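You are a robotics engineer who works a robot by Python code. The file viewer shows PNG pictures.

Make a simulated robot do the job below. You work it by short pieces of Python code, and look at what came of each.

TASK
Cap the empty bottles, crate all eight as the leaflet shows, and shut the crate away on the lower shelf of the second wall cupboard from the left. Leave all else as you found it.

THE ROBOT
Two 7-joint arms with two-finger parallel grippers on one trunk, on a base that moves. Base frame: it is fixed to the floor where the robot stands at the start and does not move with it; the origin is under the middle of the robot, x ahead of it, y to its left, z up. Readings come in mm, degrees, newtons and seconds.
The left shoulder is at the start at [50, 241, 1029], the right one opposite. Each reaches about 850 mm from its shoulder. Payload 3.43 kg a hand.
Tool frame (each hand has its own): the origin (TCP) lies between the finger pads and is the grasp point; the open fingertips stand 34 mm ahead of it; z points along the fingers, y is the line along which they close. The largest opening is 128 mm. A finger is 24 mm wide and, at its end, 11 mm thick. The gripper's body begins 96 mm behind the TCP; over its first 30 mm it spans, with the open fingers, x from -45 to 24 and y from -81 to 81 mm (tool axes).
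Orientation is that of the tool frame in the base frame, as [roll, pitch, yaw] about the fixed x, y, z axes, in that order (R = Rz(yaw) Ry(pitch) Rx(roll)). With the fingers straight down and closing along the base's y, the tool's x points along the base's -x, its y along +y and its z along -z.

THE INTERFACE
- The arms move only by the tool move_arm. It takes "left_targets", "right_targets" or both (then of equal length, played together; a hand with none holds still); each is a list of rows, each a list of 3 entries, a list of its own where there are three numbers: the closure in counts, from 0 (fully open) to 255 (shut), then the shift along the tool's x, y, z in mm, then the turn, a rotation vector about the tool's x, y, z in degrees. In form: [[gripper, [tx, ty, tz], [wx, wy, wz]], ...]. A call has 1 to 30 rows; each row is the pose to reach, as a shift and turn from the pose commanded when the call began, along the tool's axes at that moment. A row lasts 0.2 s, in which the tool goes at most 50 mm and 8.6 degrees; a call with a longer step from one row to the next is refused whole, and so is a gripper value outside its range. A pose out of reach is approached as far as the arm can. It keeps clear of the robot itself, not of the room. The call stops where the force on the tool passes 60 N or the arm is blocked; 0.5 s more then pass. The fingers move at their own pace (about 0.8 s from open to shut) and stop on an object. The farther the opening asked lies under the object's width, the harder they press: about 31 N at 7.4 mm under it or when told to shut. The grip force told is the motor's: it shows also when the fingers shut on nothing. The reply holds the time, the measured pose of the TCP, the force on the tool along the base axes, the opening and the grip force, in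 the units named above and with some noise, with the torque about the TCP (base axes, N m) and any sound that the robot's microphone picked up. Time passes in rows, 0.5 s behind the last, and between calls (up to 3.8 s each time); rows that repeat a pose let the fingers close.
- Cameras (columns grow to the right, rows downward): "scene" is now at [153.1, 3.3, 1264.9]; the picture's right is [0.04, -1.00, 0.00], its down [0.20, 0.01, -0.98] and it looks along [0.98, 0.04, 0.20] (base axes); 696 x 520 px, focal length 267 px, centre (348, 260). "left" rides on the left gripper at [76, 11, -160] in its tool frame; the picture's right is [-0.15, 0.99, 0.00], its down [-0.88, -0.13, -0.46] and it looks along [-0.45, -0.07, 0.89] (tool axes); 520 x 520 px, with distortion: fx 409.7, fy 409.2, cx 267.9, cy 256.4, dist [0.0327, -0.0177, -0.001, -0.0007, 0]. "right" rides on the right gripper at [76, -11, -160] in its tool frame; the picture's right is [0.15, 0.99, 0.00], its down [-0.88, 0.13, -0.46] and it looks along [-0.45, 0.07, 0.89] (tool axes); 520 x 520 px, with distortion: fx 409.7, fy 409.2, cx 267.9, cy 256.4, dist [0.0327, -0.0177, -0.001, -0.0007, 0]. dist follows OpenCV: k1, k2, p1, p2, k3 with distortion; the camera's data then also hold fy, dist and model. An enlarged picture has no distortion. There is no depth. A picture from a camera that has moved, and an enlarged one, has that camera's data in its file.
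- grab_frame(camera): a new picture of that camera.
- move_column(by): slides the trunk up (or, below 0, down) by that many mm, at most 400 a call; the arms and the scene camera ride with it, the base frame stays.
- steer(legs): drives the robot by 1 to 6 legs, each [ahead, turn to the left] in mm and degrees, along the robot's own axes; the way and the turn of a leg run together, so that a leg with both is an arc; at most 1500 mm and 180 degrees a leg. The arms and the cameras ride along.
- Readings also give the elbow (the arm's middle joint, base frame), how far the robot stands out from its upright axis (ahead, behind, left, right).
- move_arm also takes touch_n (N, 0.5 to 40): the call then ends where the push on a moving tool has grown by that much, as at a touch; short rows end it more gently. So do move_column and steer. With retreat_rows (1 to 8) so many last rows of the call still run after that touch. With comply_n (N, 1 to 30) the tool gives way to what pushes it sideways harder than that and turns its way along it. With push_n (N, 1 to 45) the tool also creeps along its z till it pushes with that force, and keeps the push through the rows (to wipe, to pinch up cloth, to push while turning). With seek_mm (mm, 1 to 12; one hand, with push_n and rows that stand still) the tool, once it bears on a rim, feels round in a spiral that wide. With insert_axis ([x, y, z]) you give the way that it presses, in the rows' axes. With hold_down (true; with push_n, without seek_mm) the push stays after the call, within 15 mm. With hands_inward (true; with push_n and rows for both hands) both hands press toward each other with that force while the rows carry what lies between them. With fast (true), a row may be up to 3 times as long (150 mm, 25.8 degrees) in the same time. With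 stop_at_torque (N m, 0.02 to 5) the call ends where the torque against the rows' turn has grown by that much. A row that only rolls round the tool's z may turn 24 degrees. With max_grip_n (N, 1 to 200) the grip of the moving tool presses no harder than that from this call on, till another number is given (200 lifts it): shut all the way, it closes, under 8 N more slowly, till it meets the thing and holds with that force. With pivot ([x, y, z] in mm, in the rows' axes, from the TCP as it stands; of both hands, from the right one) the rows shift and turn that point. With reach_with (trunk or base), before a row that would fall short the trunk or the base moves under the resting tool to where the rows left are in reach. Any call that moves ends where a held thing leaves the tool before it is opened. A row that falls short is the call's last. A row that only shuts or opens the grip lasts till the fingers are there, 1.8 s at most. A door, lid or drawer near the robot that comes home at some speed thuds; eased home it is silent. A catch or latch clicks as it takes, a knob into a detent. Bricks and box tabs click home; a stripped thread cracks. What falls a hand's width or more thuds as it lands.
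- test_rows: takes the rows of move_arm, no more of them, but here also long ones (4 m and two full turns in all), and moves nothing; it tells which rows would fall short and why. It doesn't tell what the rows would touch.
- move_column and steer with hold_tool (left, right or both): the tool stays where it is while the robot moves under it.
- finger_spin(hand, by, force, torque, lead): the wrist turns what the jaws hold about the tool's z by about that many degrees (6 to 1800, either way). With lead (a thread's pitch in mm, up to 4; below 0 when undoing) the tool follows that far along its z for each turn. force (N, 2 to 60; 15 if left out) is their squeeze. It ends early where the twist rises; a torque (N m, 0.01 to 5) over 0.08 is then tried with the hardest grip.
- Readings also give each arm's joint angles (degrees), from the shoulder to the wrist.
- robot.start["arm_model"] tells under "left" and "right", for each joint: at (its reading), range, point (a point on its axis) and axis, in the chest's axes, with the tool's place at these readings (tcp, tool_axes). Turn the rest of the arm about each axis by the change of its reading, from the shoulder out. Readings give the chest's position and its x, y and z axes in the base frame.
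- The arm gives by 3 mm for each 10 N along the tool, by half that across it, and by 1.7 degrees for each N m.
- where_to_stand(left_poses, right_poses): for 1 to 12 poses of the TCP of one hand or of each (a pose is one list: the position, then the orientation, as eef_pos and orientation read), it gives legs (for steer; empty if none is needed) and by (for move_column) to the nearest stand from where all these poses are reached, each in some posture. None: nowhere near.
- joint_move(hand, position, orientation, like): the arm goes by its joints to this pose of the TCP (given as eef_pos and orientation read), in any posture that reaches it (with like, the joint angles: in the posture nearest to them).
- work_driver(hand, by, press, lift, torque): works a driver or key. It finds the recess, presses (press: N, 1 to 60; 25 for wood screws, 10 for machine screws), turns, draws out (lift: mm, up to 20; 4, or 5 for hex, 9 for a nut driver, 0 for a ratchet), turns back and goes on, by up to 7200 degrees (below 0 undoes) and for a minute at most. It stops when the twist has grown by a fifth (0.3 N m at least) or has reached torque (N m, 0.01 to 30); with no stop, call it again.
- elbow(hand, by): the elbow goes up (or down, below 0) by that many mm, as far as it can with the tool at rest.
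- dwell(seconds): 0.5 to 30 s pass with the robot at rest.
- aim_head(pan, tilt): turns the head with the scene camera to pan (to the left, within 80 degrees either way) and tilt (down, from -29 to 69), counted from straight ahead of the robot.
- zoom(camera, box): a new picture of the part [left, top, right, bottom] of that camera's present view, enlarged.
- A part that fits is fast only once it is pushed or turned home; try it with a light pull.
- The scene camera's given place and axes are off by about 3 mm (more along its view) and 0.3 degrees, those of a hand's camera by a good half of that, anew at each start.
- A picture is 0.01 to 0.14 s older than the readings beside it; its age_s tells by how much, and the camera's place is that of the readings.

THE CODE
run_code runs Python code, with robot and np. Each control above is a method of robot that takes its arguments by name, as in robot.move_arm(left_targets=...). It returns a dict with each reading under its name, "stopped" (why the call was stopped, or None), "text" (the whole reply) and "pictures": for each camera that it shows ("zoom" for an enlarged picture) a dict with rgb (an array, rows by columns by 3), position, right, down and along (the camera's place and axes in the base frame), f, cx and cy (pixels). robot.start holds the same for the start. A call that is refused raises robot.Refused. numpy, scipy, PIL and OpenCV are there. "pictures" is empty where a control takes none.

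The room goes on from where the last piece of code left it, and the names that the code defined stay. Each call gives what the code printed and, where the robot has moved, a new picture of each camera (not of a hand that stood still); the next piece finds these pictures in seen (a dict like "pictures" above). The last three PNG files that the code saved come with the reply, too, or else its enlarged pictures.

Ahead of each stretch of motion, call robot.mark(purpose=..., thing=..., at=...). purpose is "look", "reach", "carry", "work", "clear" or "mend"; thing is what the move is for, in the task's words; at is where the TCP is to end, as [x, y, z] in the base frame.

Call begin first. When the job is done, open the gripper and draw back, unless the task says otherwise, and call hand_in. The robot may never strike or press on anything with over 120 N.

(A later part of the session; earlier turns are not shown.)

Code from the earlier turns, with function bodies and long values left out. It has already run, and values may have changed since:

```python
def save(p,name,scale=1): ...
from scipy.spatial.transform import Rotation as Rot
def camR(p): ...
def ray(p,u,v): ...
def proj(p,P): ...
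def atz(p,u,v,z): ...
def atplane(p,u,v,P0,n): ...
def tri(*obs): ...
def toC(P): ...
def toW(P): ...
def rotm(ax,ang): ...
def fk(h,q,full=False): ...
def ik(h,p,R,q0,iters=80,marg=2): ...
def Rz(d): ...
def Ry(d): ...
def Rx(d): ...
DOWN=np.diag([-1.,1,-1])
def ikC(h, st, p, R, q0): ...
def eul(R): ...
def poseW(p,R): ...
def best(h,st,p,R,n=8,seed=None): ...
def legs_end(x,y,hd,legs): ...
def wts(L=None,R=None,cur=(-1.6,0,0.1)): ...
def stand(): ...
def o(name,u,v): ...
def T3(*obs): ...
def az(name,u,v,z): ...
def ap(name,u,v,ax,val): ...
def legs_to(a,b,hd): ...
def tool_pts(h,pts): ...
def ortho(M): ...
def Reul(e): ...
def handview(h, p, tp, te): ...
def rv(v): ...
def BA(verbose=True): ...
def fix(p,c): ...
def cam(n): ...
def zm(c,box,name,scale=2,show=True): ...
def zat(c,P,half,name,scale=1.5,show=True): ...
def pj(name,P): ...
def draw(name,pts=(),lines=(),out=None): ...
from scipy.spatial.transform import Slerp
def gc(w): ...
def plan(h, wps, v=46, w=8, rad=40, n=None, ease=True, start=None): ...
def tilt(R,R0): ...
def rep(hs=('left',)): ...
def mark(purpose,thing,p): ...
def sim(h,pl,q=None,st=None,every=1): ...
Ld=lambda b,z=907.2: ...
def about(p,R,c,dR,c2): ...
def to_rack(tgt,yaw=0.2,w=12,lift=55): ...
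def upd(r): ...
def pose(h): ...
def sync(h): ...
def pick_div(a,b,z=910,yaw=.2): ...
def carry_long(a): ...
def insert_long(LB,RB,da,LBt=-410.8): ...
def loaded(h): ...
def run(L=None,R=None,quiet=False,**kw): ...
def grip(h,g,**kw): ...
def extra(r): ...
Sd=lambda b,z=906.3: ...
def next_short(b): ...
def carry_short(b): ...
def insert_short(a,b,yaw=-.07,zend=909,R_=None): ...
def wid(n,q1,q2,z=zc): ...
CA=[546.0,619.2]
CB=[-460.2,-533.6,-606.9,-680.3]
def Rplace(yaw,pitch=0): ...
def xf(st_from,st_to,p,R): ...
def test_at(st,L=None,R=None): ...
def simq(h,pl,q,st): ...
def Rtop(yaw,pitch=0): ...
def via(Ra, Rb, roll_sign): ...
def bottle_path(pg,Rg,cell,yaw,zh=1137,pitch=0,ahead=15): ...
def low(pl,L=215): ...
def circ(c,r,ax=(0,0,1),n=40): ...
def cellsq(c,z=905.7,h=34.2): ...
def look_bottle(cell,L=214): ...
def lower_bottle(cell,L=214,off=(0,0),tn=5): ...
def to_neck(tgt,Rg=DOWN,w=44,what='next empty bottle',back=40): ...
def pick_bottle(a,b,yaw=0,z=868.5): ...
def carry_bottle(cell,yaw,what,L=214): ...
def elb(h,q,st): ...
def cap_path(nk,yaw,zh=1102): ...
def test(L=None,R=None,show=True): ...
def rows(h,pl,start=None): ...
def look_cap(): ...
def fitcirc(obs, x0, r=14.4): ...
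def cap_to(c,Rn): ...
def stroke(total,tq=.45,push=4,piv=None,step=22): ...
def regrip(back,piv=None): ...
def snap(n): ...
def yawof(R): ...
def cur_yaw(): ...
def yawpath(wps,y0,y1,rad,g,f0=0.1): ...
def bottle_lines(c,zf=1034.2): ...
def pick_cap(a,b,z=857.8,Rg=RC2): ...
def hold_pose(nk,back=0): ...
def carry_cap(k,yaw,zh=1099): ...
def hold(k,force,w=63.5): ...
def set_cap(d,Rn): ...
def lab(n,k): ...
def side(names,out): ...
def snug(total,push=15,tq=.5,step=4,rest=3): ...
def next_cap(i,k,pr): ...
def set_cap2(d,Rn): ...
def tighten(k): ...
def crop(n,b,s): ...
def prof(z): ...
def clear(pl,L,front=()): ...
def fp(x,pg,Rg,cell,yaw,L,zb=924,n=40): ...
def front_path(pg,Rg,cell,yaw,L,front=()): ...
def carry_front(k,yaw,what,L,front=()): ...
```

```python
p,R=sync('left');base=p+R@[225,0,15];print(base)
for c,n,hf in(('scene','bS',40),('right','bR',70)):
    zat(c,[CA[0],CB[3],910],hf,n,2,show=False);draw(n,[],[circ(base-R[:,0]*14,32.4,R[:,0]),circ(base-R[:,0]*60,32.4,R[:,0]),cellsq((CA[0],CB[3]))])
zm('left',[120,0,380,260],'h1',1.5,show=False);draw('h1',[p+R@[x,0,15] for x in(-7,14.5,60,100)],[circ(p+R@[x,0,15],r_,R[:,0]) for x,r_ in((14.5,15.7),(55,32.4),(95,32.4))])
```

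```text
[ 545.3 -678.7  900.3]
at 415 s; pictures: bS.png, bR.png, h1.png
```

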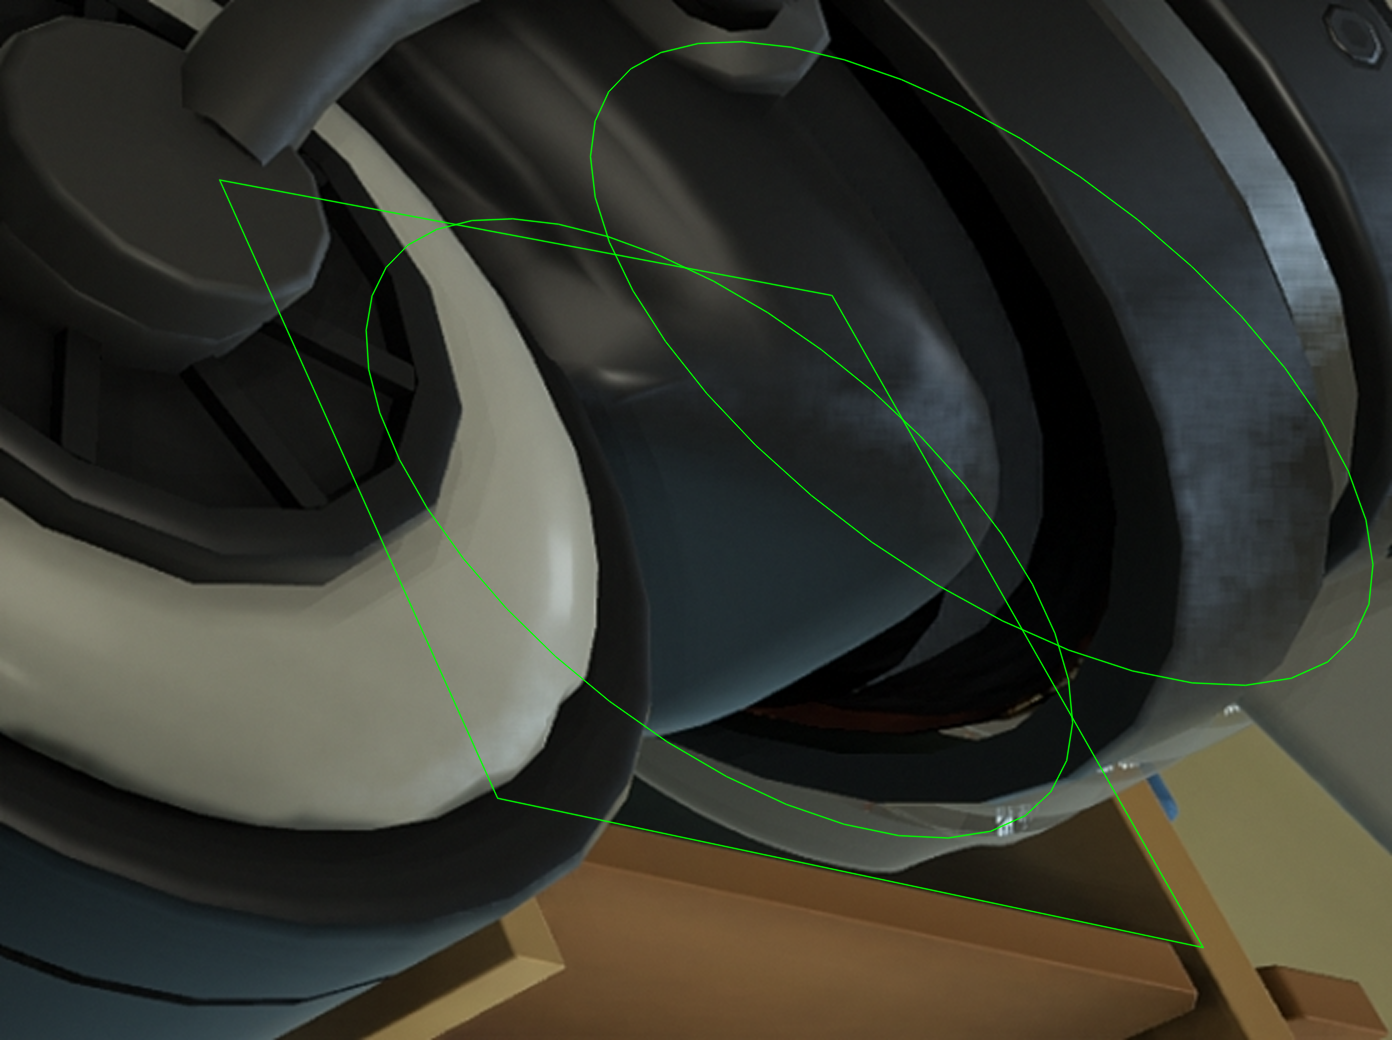

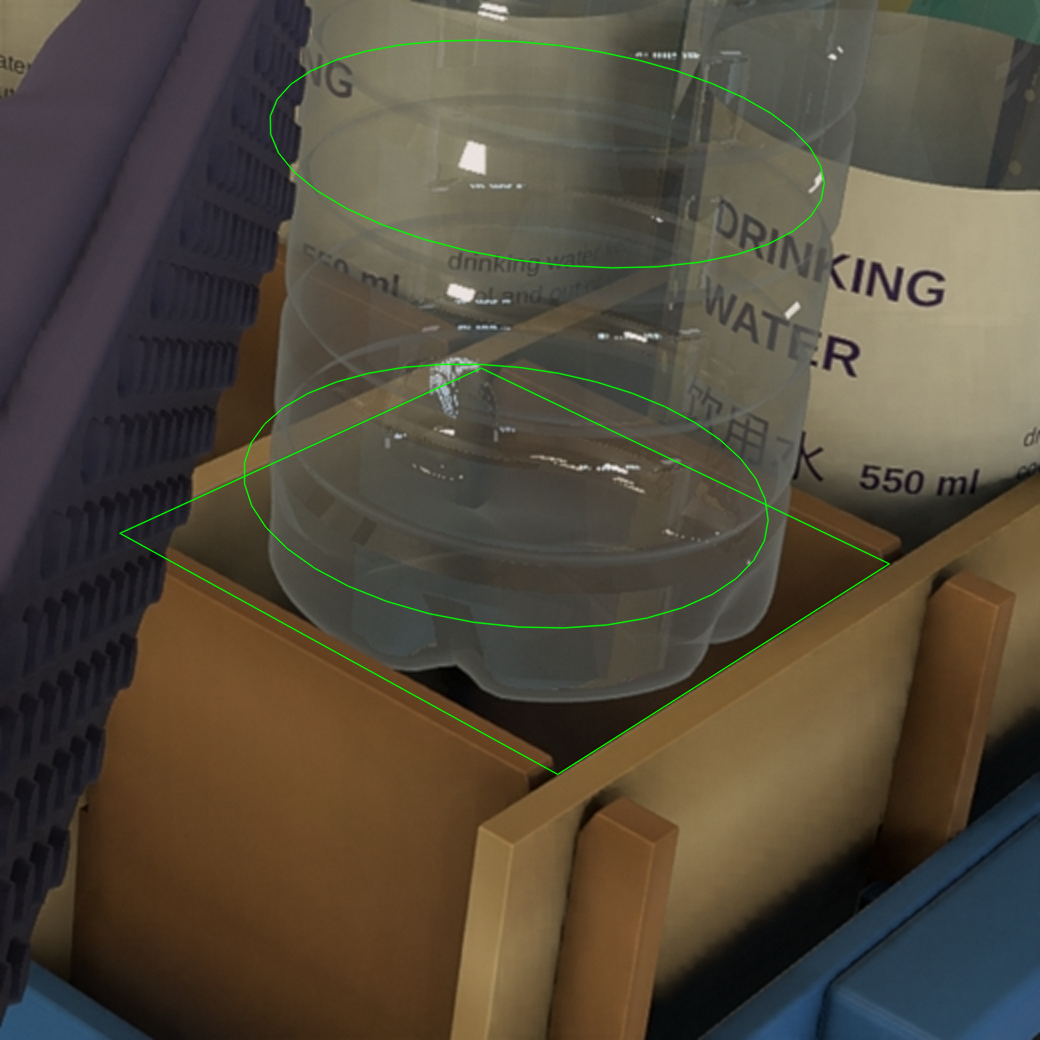

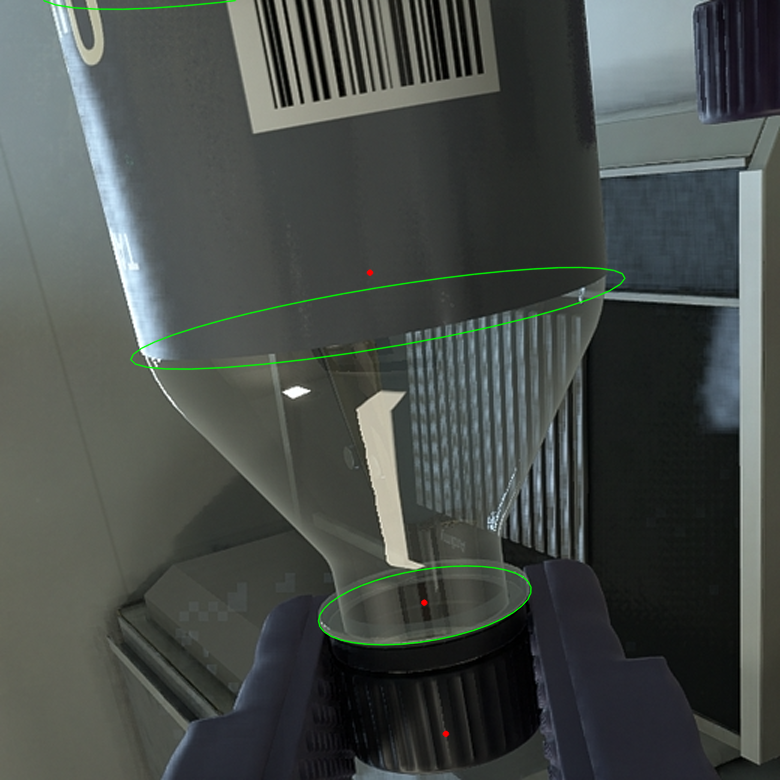

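```python
r=lower_bottle((CA[0],CB[3]),225,off=(0.2,3.6),tn=4)
p,R=sync('left');base=p+R@[225,0,15]
zat('right',[CA[0],CB[3],910],85,'bR',1.5)
```

```text
>> stopped in row 12 (left hand): the force on the tool changed by as much as was asked; the commanded pose now lies on the row's line, as far along as the tool got
left [ 537.9 -662.6 1049.8] z [0.469, -0.883, 0.005] x [0.003, -0.004, -1.0] w 29.5 gf 30.6 F [ 0.1 -0.7  1. ] T [-0.03, 0.01, 0.04] q [65.9, -2.5, -98.9, 95.6, -29.6, -47.6, 96.7] elb [ 510.3 -164.2 1083.5]
base z [ 545.7 -676.8  824.9]
at 419 s; pictures: scene, left, bR.png
```

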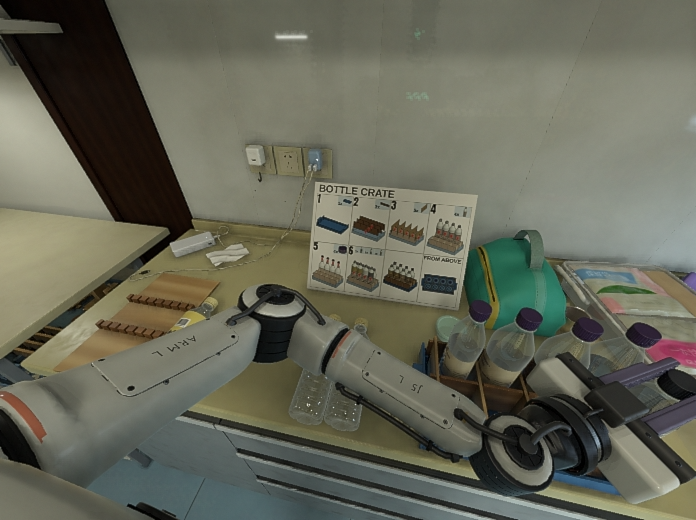

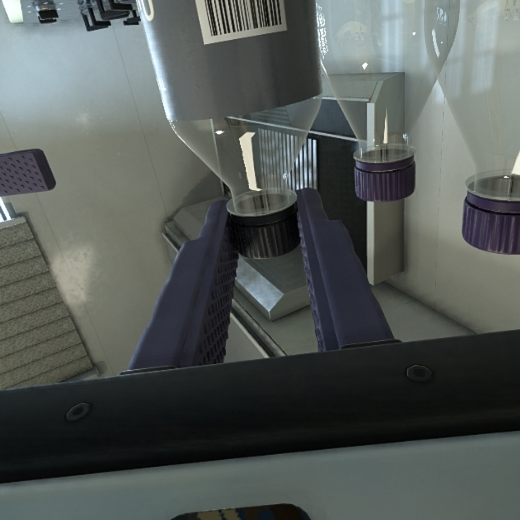

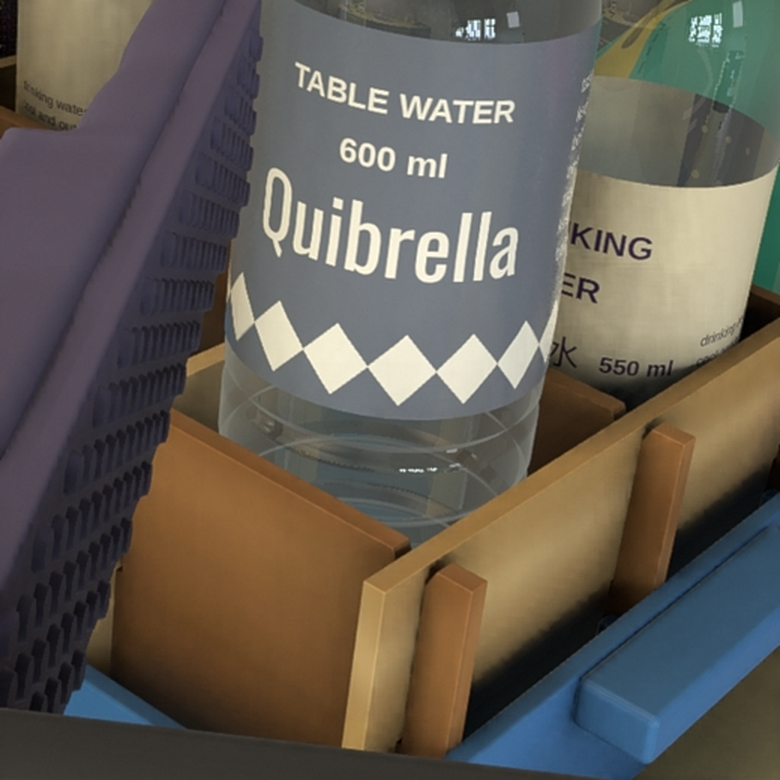

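```python
def gpts(w=44):
    P=[[x,s*(w/2+t),z] for x in(-12,12) for s in(-1,1) for t in(0,11) for z in(34,0,-30)]+[[x,s*(w/2+t),z] for x in(-18,18) for s in(-1,1) for t in(0,20) for z in(-50,-90)]
    P+=[[x,y,z] for x in(-45,24) for y in(-81,-40,0,40,81) for z in(-96,-126,-150)]+[[x,y,z] for x in(60,100) for y in(-15,37) for z in(-140,-185)]
    P+=[[45*np.cos(t),45*np.sin(t),z] for t in np.arange(0,6.2,.8) for z in(-180,-236,-280)]
    return np.array(P,float)
def hclear(pl,cells,w=44):
    out=[];G=gpts(w);zz=np.linspace(830,1058,40)
    for p,R,g in pl:
        P=p+G@R.T;m=1e3
        for c in cells:
            Q=np.c_[np.full(40,c[0]),np.full(40,c[1]),zz];m=min(m,(np.linalg.norm(P[:,None]-Q[None],axis=2)-np.where(zz>1045,12,prof(zz))[None]).min())
        out.append(round(m))
    return out
REAR=[(CA[1],b) for b in CB];FRONT=[(CA[0],CB[3])]
def back_path(tgt,Rg=DOWN,w=44):
    p,R=pose('left');sl=Slerp([0,1],Rot.from_matrix([R,Rg]));S=lambda t:sl(t).as_matrix();tgt=np.array(tgt,float)
    q=p+[0,0,38]-22*R[:,2]
    b1=max(q[1]+60,-450);wp=[(q,R),([615,b1,1125],S(.42)),([690,max(b1+.55*(tgt[1]-b1),-350),1060],S(.8)),(tgt,Rg)]
    return [(p,R,gc(w))]*3+[(x,y,gc(w)) for x,y,c in plan('left',wp,rad=[20,80,80])]
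sync('left');pl=back_path([711,-265.5,932]);print(len(pl),hclear(pl,REAR+FRONT));test(pl);q=sim('left',pl,every=3)
```

```text
19 [10, 10, 10, 9, 17, 20, 23, 15, 25, 18, 14, 13, 31, 49, 61, 84, 88, 99, 104]
every row is in reach
0 [ 538.2 -662.3 1049.2] [ 65.8  -2.6 -99.   95.5 -29.8 -47.5  96.8] 0.0 [ 508.8 -166.3 1081.4]
3 [ 532.9 -652.3 1068.8] [ 68.   -1.1 -98.2 100.1 -26.2 -49.8  94.6] 0.0 [ 515.6 -159.1 1092.3]
6 [ 567.6 -554.9 1104.4] [ 80.1  12.1 -90.3 119.    9.5 -63.1  86.9] 0.0 [ 542.3  -91.3 1158. ]
9 [ 615.1 -457.2 1113.6] [ 90.2  24.4 -82.2 120.8  46.3 -69.3  80.7] 0.0 [ 539.4  -25.5 1214.5]
12 [ 657.9 -391.8 1087.5] [ 93.6  27.  -80.7 107.6  70.6 -77.3  72.4] 0.0 [ 535.3  -11.8 1231.9]
15 [ 693.9 -327.5 1024.9] [ 91.1  25.9 -83.8  89.9  82.5 -85.6  64.9] 0.0 [ 537.4  -17.6 1218.7]
18 [ 711.  -265.5  932. ] [ 84.2  25.3 -88.6  75.4  85.2 -87.6  58.4] 0.0 [ 536.9  -20.7 1182.1]
at 419 s; pictures: scene
```

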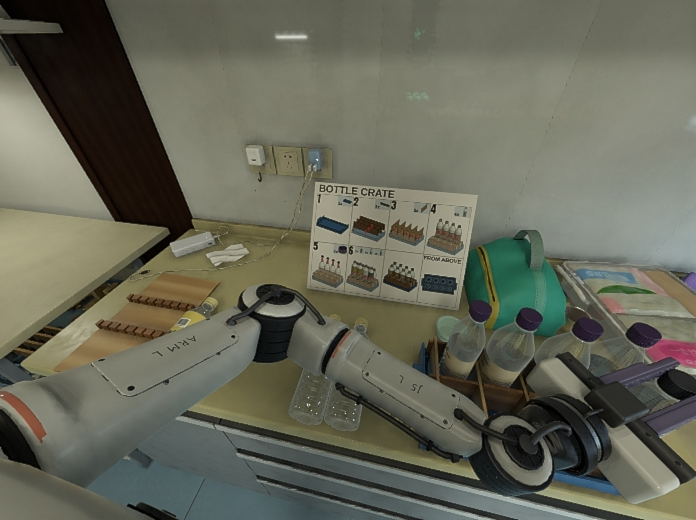

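```python
def back_path(tgt,Rg=DOWN,w=44):
    p,R=pose('left');sl=Slerp([0,1],Rot.from_matrix([R,Rg]));S=lambda t:sl(t).as_matrix();tgt=np.array(tgt,float)
    q=p+[0,0,52]-22*R[:,2]
    b1=max(q[1]+60,-450);wp=[(q,R),([615,b1,1145],S(.42)),([690,max(b1+.55*(tgt[1]-b1),-335),1075],S(.8)),(tgt,Rg)]
    return [(p,R,gc(w))]*3+[(x,y,gc(w)) for x,y,c in plan('left',wp,rad=[20,80,80])]
def go_cap(tgt,what):
    sync('left');pl=back_path(tgt);hc=hclear(pl,REAR+FRONT);print(len(pl),hc)
    if not test(pl) or min(hc[5:])<18: return
    mark('reach',what,np.array(tgt)-[0,0,63]);run(pl)
    print(sync('left')[0]);zm('left',[150,0,390,280],'h1',1.5);draw('h1',[[tgt[0]-14.5,tgt[1],854.5]])
go_cap([711,-265.5,932],'clear bottle')
```

```text
20 [10, 10, 10, 9, 24, 33, 39, 28, 39, 34, 37, 30, 31, 47, 66, 77, 97, 96, 102, 104]
every row is in reach
left [ 711.9 -265.9  933.2] z [-0.002, 0.002, -1.0] x [-1.0, 0.002, 0.002] w 44.0 gf 0.1 F [-0.4  0.4 -0.2] T [-0.01, -0.05, 0.02] q [83.0, 25.2, -86.1, 75.1, 83.8, -89.4, 58.0] elb [ 537.5  -21.8 1173. ]
[ 712.2 -265.3  932.6]
at 424 s; pictures: scene, left, h1.png
```

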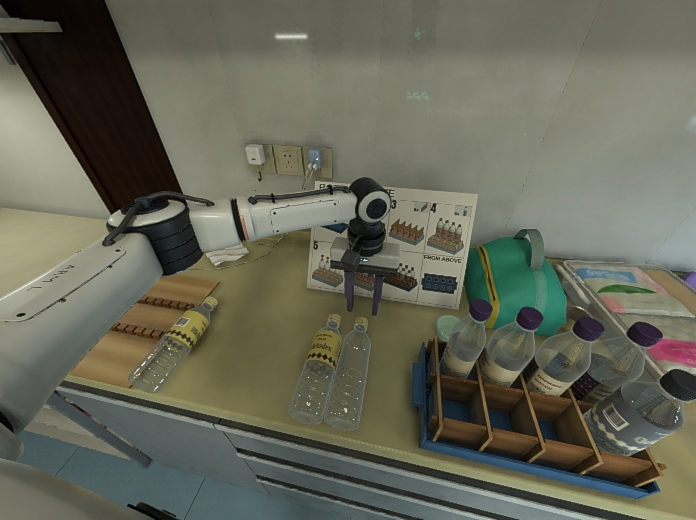

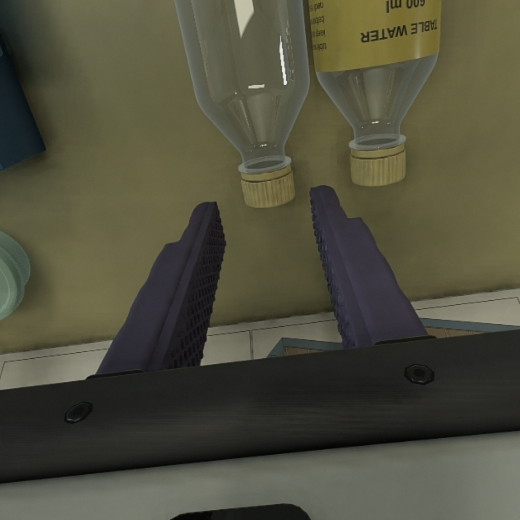

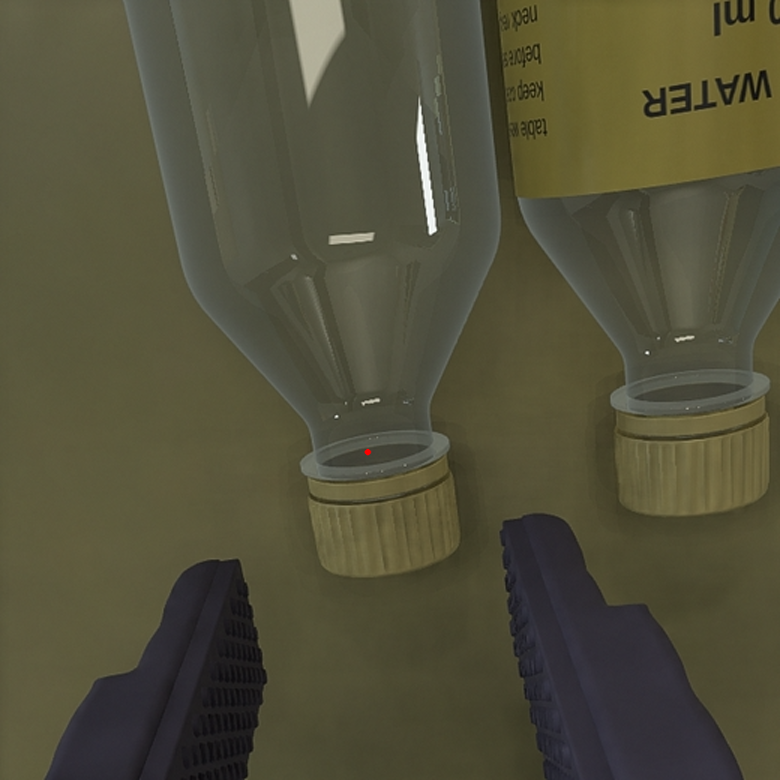

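```python
fl=az('h1',375.5,456,854.5);print(fl,az('h1',340,230,854.5),az('h1',305,20,854.5),az('h1',690,394,854.5))
def carry_front(k,yaw,what,L,off=(-0.5,3)):
    p,R=sync('left');cell=(CA[0]+off[0],CB[k]+off[1])
    pl,e,Rp=front_path(p,DOWN,cell,yaw,L,FRONT)
    print(len(pl),clear(pl,L,FRONT),hclear(pl,REAR+FRONT,30))
    if not test(pl+plan('left',[(e-[0,0,97],Rp)],start=(e,Rp))): return
    mark('carry',what,e-[0,0,97]);run(pl);look_bottle((CA[0],CB[k]),L)
if pick_bottle(fl[0]+14,fl[1]): carry_front(2,-60,'clear bottle',224)
```

```text
[ 697.5 -264.1  854.5] [ 654.1 -264.2  854.5] [ 619.7 -264.6  854.5] [ 694.5 -199.8  854.5]
left [ 710.5 -261.9  869.8] z [-0.002, 0.0, -1.0] x [-1.0, 0.002, 0.002] w 29.6 gf 30.9 F [0.3 0.1 1.2] T [0.04, -0.01, -0.03] q [77.7, 24.5, -89.2, 72.8, 80.5, -82.8, 57.0] elb [ 533.1  -26.7 1148. ]
[0.04, -0.03, 0.25, 0.68, 0.51, 0.93, 0.46, 0.85, 0.02] 2.1
18 [(133, None, 843, 487), (133, None, 881, 487), (125, None, 898, 489), (114, None, 906, 491), (103, None, 911, 494), (91, None, 917, 496), (80, None, 921, 499), (70, None, 926, 502), (60, None, 929, 504), (49, 25, 931, 506), (36, 28, 934, 508), (27, 31, 937, 509), (26, 33, 939, 511), (29, 35, 941, 514), (37, 36, 942, 518), (26, 34, 940, 528), (18, 26, 932, 540), (9, 18, 924, 545)] [103, 106, 114, 114, 119, 117, 110, 100, 86, 76, 73, 77, 78, 84, 100, 96, 87, 76]
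every row is in reach
left [ 536.2 -591.8 1146.8] z [0.505, -0.863, 0.003] x [0.007, 0.0, -1.0] w 29.6 gf 30.8 F [0.3 0.3 0. ] T [0.01, 0.03, -0.01] q [81.6, 7.8, -96.4, 117.1, -12.7, -58.6, 93.1] elb [ 542.2 -113.5 1163.5]
[ 536.6 -591.8 1146.6] [0.006, -0.001, -1.0]
base [ 545.5 -604.9  922.7]
at 432 s; pictures: scene, left, bS.png, bR.png
```

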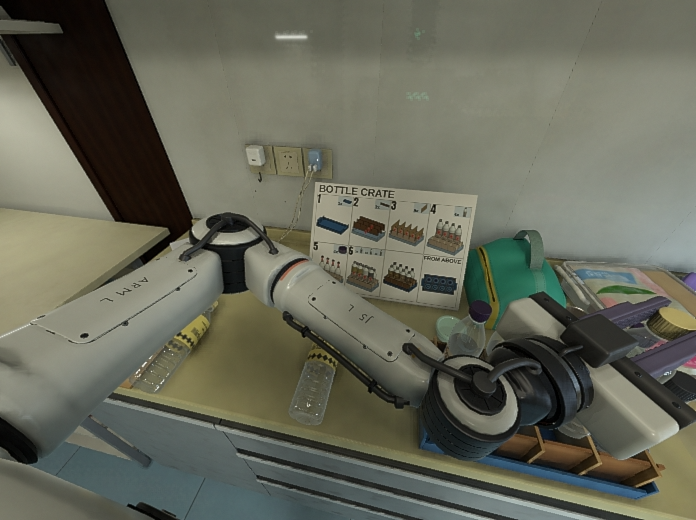

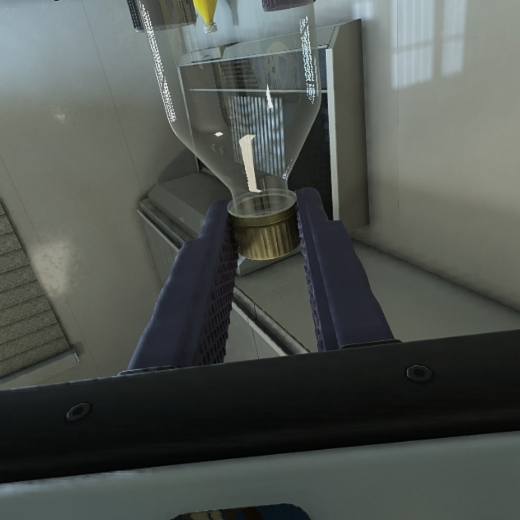

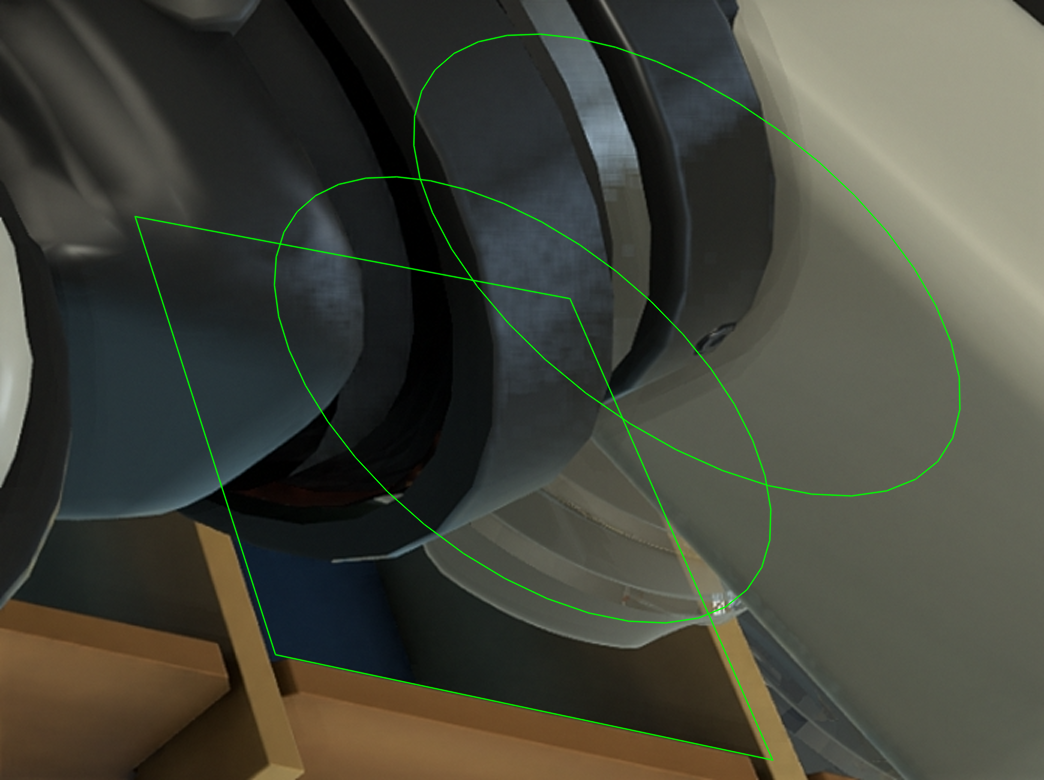

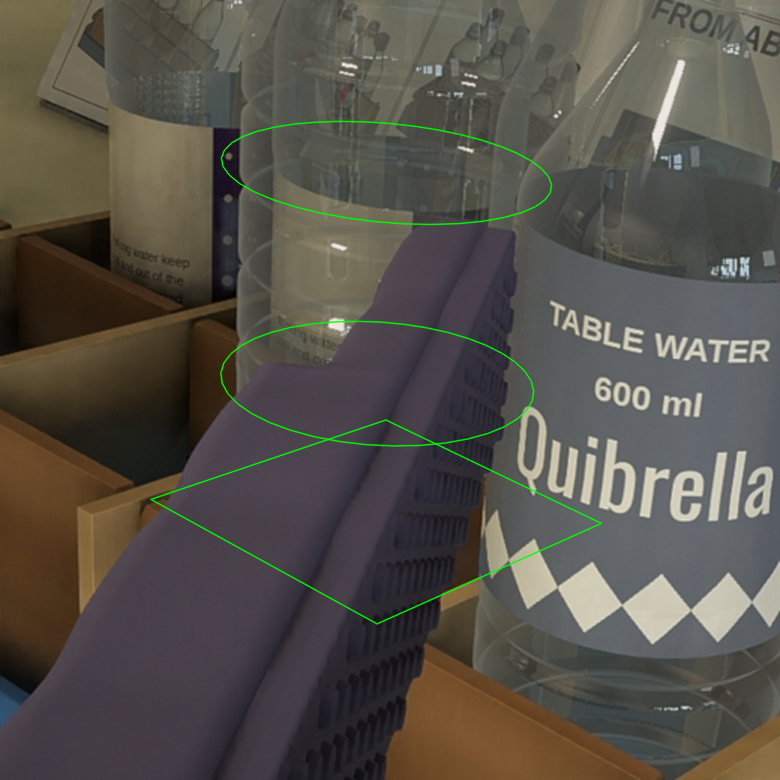

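```python
r=lower_bottle((CA[0],CB[2]),224,off=(-0.4,3.1),tn=4)
```

```text
>> stopped in row 15 (left hand): the force on the tool changed by as much as was asked; the commanded pose now lies on the row's line, as far along as the tool got
left [ 535.1 -591.1 1049.7] z [0.505, -0.863, 0.003] x [0.007, 0.0, -1.0] w 29.6 gf 31.5 F [-0.3 -0.9  1.1] T [-0.03, -0.04, 0.0] q [69.0, 8.1, -103.5, 110.2, -30.7, -55.3, 98.7] elb [ 523.8 -107.5 1094.3]
base z [ 544.2 -603.9  825.8]
at 437 s; pictures: scene, left
```

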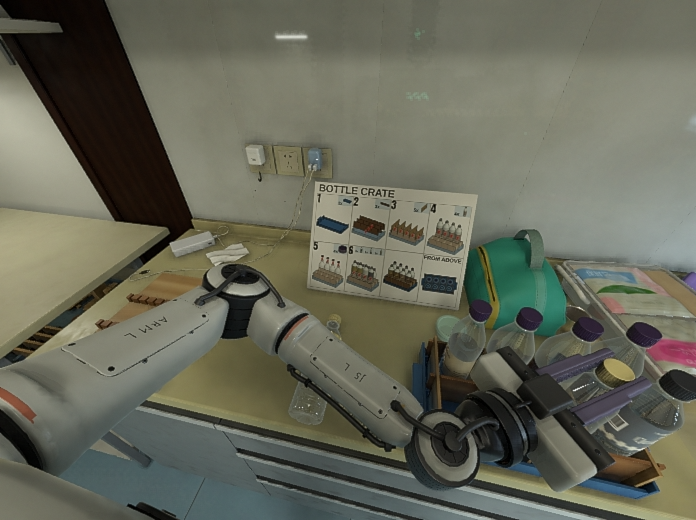

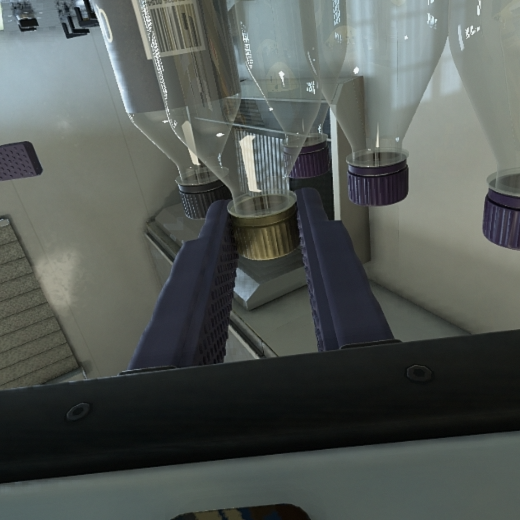

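```python
FRONT.append((CA[0],CB[2]))
go_cap([708.5,-200,932],'yellow bottle')
```

```text
20 [11, 11, 11, 10, 24, 32, 29, 38, 32, 31, 33, 30, 43, 69, 88, 110, 128, 142, 153, 161]
every row is in reach
left [ 709.9 -197.7  932.4] z [-0.002, -0.002, -1.0] x [-1.0, 0.002, 0.002] w 44.3 gf 0.0 F [-0.6 -0.1  0.1] T [-0.0, -0.04, -0.01] q [86.6, 35.9, -92.0, 81.7, 88.0, -85.6, 54.1] elb [ 520.2   34.4 1193.4]
[ 709.8 -198.   932. ]
at 442 s; pictures: scene, right, left, h1.png
```

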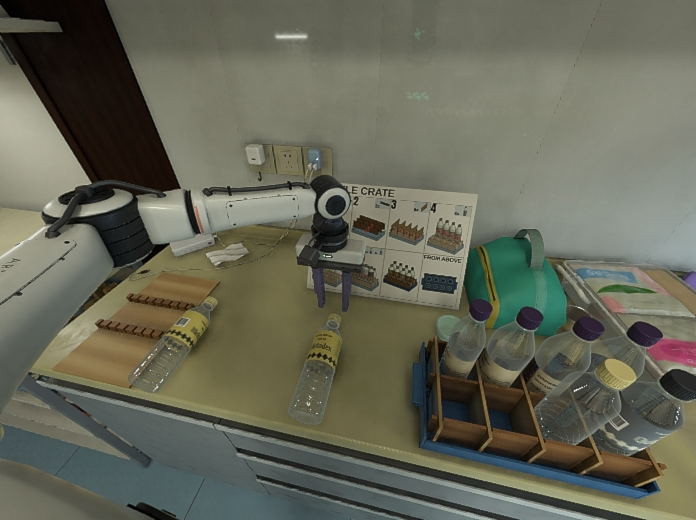

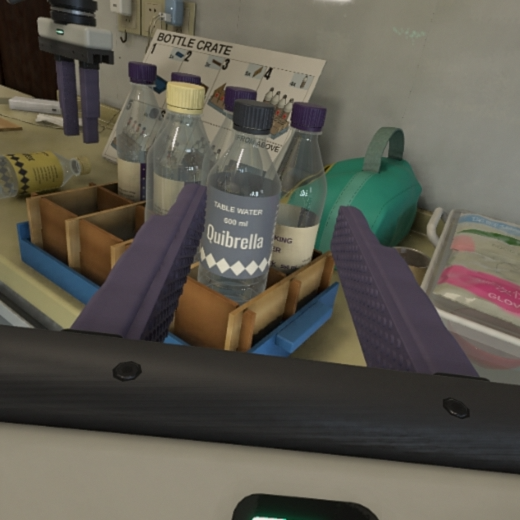

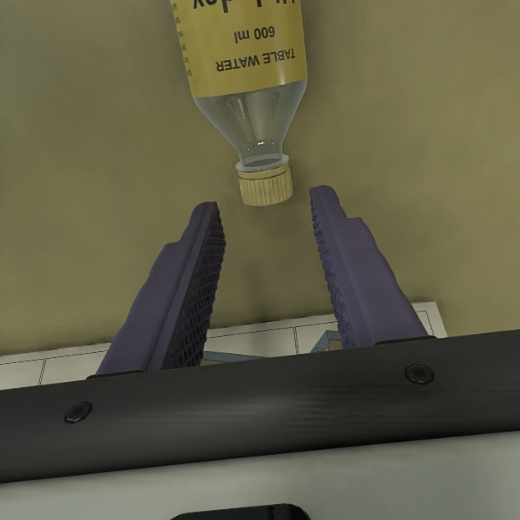

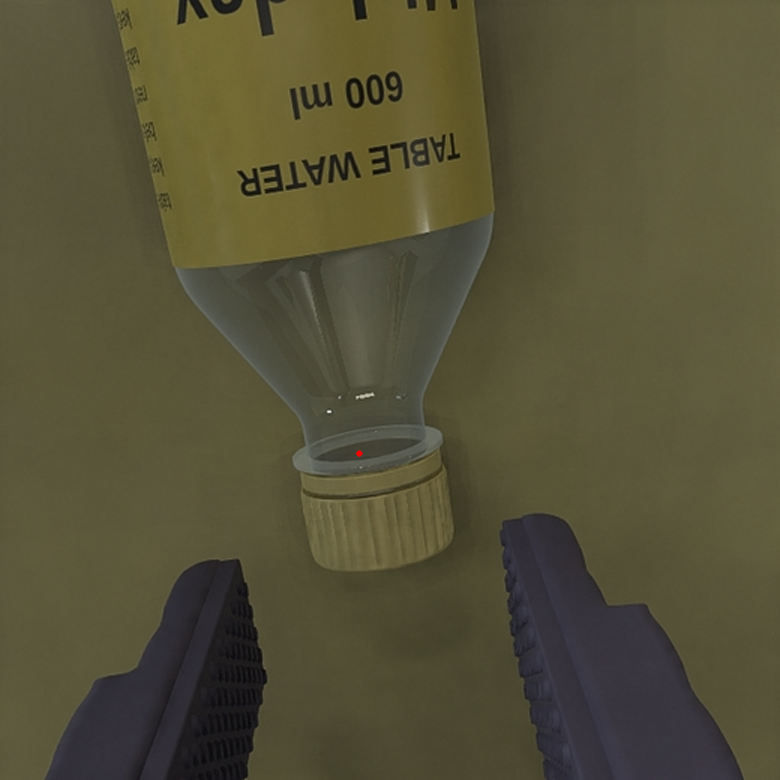

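```python
fl=az('h1',368,451,854.5);print(fl,az('h1',335,240,854.5),az('h1',296,15,854.5))
if pick_bottle(fl[0]+14,fl[1]): carry_front(1,-58,'yellow bottle',224)
```

```text
[ 693.7 -198.2  854.5] [ 653.3 -198.1  854.5] [ 616.4 -198.7  854.5]
left [ 708.3 -199.2  869.6] z [-0.0, -0.0, -1.0] x [-1.0, 0.002, 0.0] w 29.2 gf 31.1 F [ 1.  -0.4  1.4] T [0.03, 0.02, 0.0] q [80.1, 34.6, -93.4, 79.3, 83.7, -79.7, 53.7] elb [ 519.7   29.2 1159.8]
[0.14, -0.06, 0.3, 0.68, 0.43, 0.81, 0.49, 0.98, 0.0] 18.6
17 [(196, None, 844, 484), (196, None, 884, 484), (183, None, 899, 490), (166, None, 907, 496), (149, None, 913, 503), (131, None, 918, 508), (114, None, 922, 512), (97, None, 925, 514), (82, None, 927, 514), (67, None, 929, 514), (53, None, 931, 514), (41, 27, 933, 514), (30, 29, 935, 514), (27, 30, 936, 516), (24, 32, 938, 525), (18, 27, 933, 540), (9, 18, 924, 545)] [159, 162, 167, 168, 168, 156, 144, 131, 112, 96, 86, 82, 78, 78, 89, 89, 76]
every row is in reach
left [ 536.3 -520.9 1146.3] z [0.53, -0.848, -0.002] x [0.003, 0.004, -1.0] w 29.2 gf 31.0 F [-0.5 -0.3  0.4] T [0.0, -0.02, 0.04] q [68.8, 20.2, -86.7, 130.0, -12.1, -58.6, 78.7] elb [ 526.3  -48.9 1102.7]
[ 536.8 -521.  1146.4] [0.002, 0.005, -1.0]
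base [ 545.2 -532.7  922.4]
at 450 s; pictures: scene, right, left, bS.png, bR.png
```

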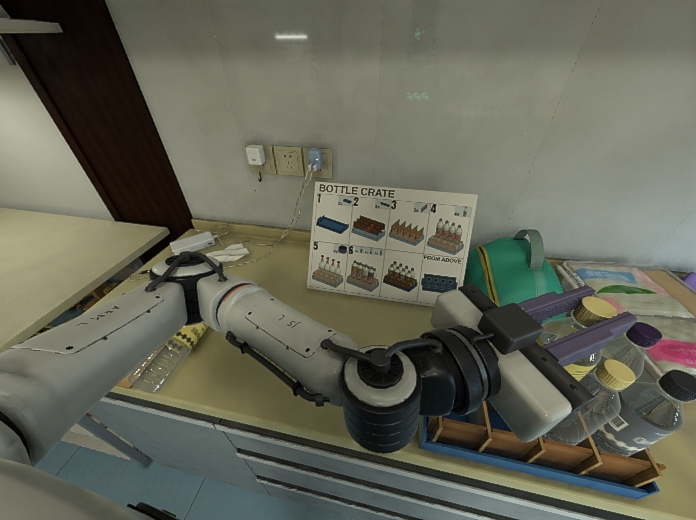

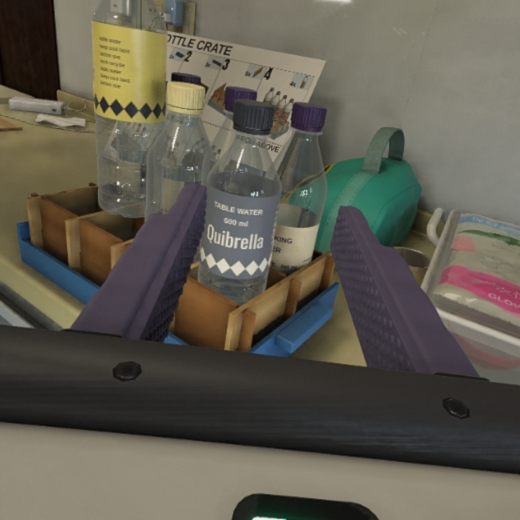

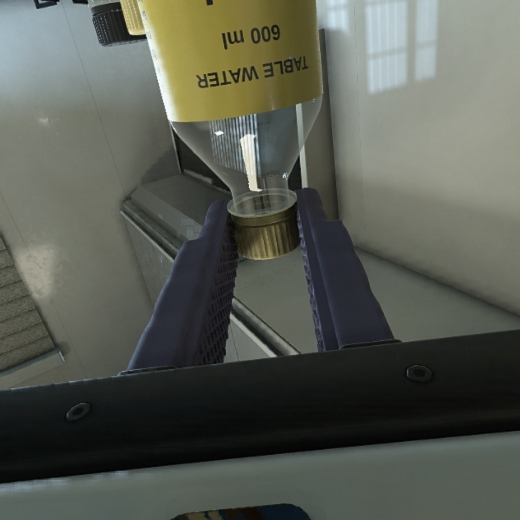

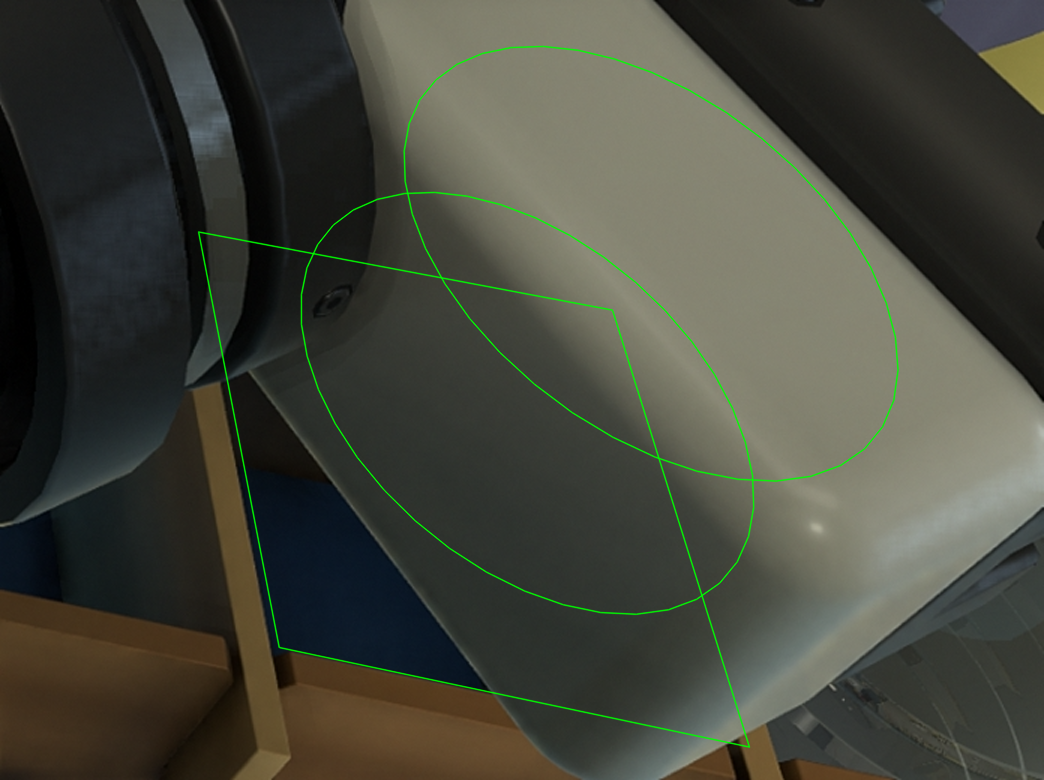

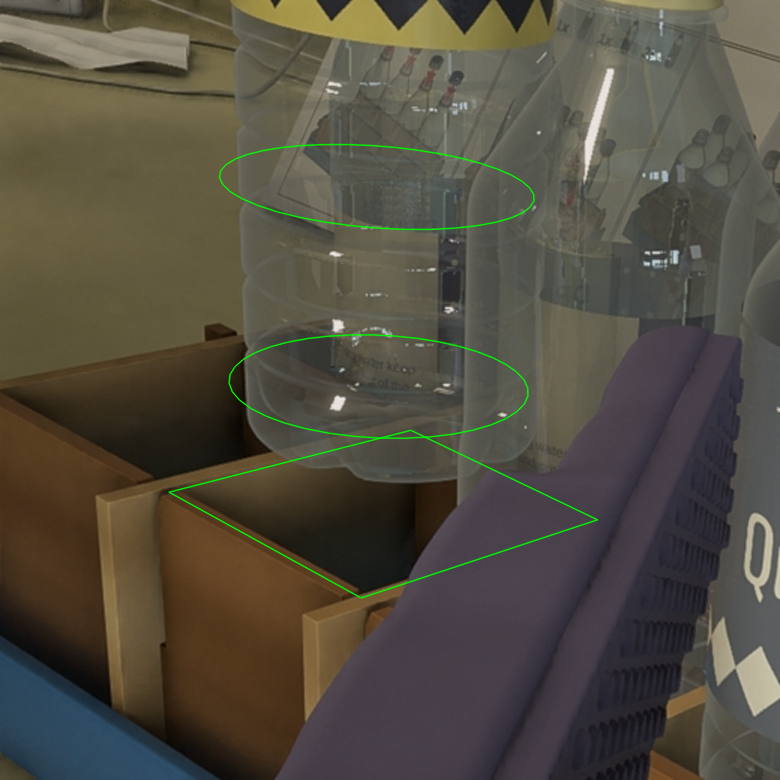

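```python
r=lower_bottle((CA[0],CB[1]),224,off=(-0.2,3.0),tn=4)
p,R=pose('left')
if (p+R@[224,0,15])[2]<829:
    FRONT.append((CA[0],CB[1]))
    zat('scene',[600,130,854],55,'y1',1.5)
    sync('left');pl=back_path([700,130,932]);print(len(pl),hclear(pl,REAR+FRONT));test(pl);q=sim('left',pl,every=3)
```

```text
>> stopped in row 15 (left hand): the force on the tool changed by as much as was asked; the commanded pose now lies on the row's line, as far along as the tool got
left [ 537.4 -517.6 1049.7] z [0.531, -0.847, -0.003] x [0.002, 0.005, -1.0] w 29.2 gf 30.8 F [-0.1 -0.3  0. ] T [-0.02, 0.02, -0.01] q [54.8, 22.7, -92.4, 122.8, -32.3, -50.0, 84.3] elb [ 487.8  -28.3 1039.7]
base z [ 545.8 -529.2  825.7]
24 [11, 11, 11, 10, 23, 28, 31, 29, 33, 42, 45, 70, 108, 150, 187, 228, 268, 308, 338, 366, 396, 429, 463, 481]
every row is in reach
0 [ 537.3 -517.8 1049.5] [ 54.8  22.3 -92.4 122.6 -32.2 -50.1  84.2] 0.0 [ 488.5  -27.3 1039.2]
3 [ 532.6 -510.2 1070.5] [ 57.2  23.3 -91.7 126.5 -28.3 -52.5  82.2] 0.0 [ 494.6  -23.4 1050.3]
6 [ 563.5 -473.7 1119.9] [ 72.1  24.3 -81.3 133.7  10.2 -69.3  77.7] 0.0 [ 527.   -22.7 1122.9]
9 [ 606.7 -430.5 1135.2] [ 83.1  24.8 -70.3 125.3  46.3 -81.   75.4] 0.0 [ 537.8  -20.8 1181.2]
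12 [ 647.  -305.5 1115.1] [ 83.1  41.8 -63.8 121.8  68.6 -84.4  64.7] 0.0 [ 504.2   65.2 1189.1]
15 [ 677.8 -175.1 1085.2] [ 81.8  55.2 -62.3 112.   81.9 -89.9  50.4] 0.0 [ 460.3  123.4 1191.2]
18 [ 693.   -49.8 1032.4] [ 77.4  65.1 -64.4 100.6  85.1 -92.1  35.5] 0.0 [ 419.5  158.7 1185.9]
21 [697.7  70.1 965.5] [ 72.2  69.7 -67.9  84.9  84.  -90.4  19.9] 0.0 [ 397.3  172.6 1178.2]
23 [700. 130. 932.] [ 70.5  68.3 -69.8  72.6  82.7 -89.8  11.2] 0.0 [ 402.   168.9 1171.8]
at 455 s; pictures: scene, left, y1.png
```

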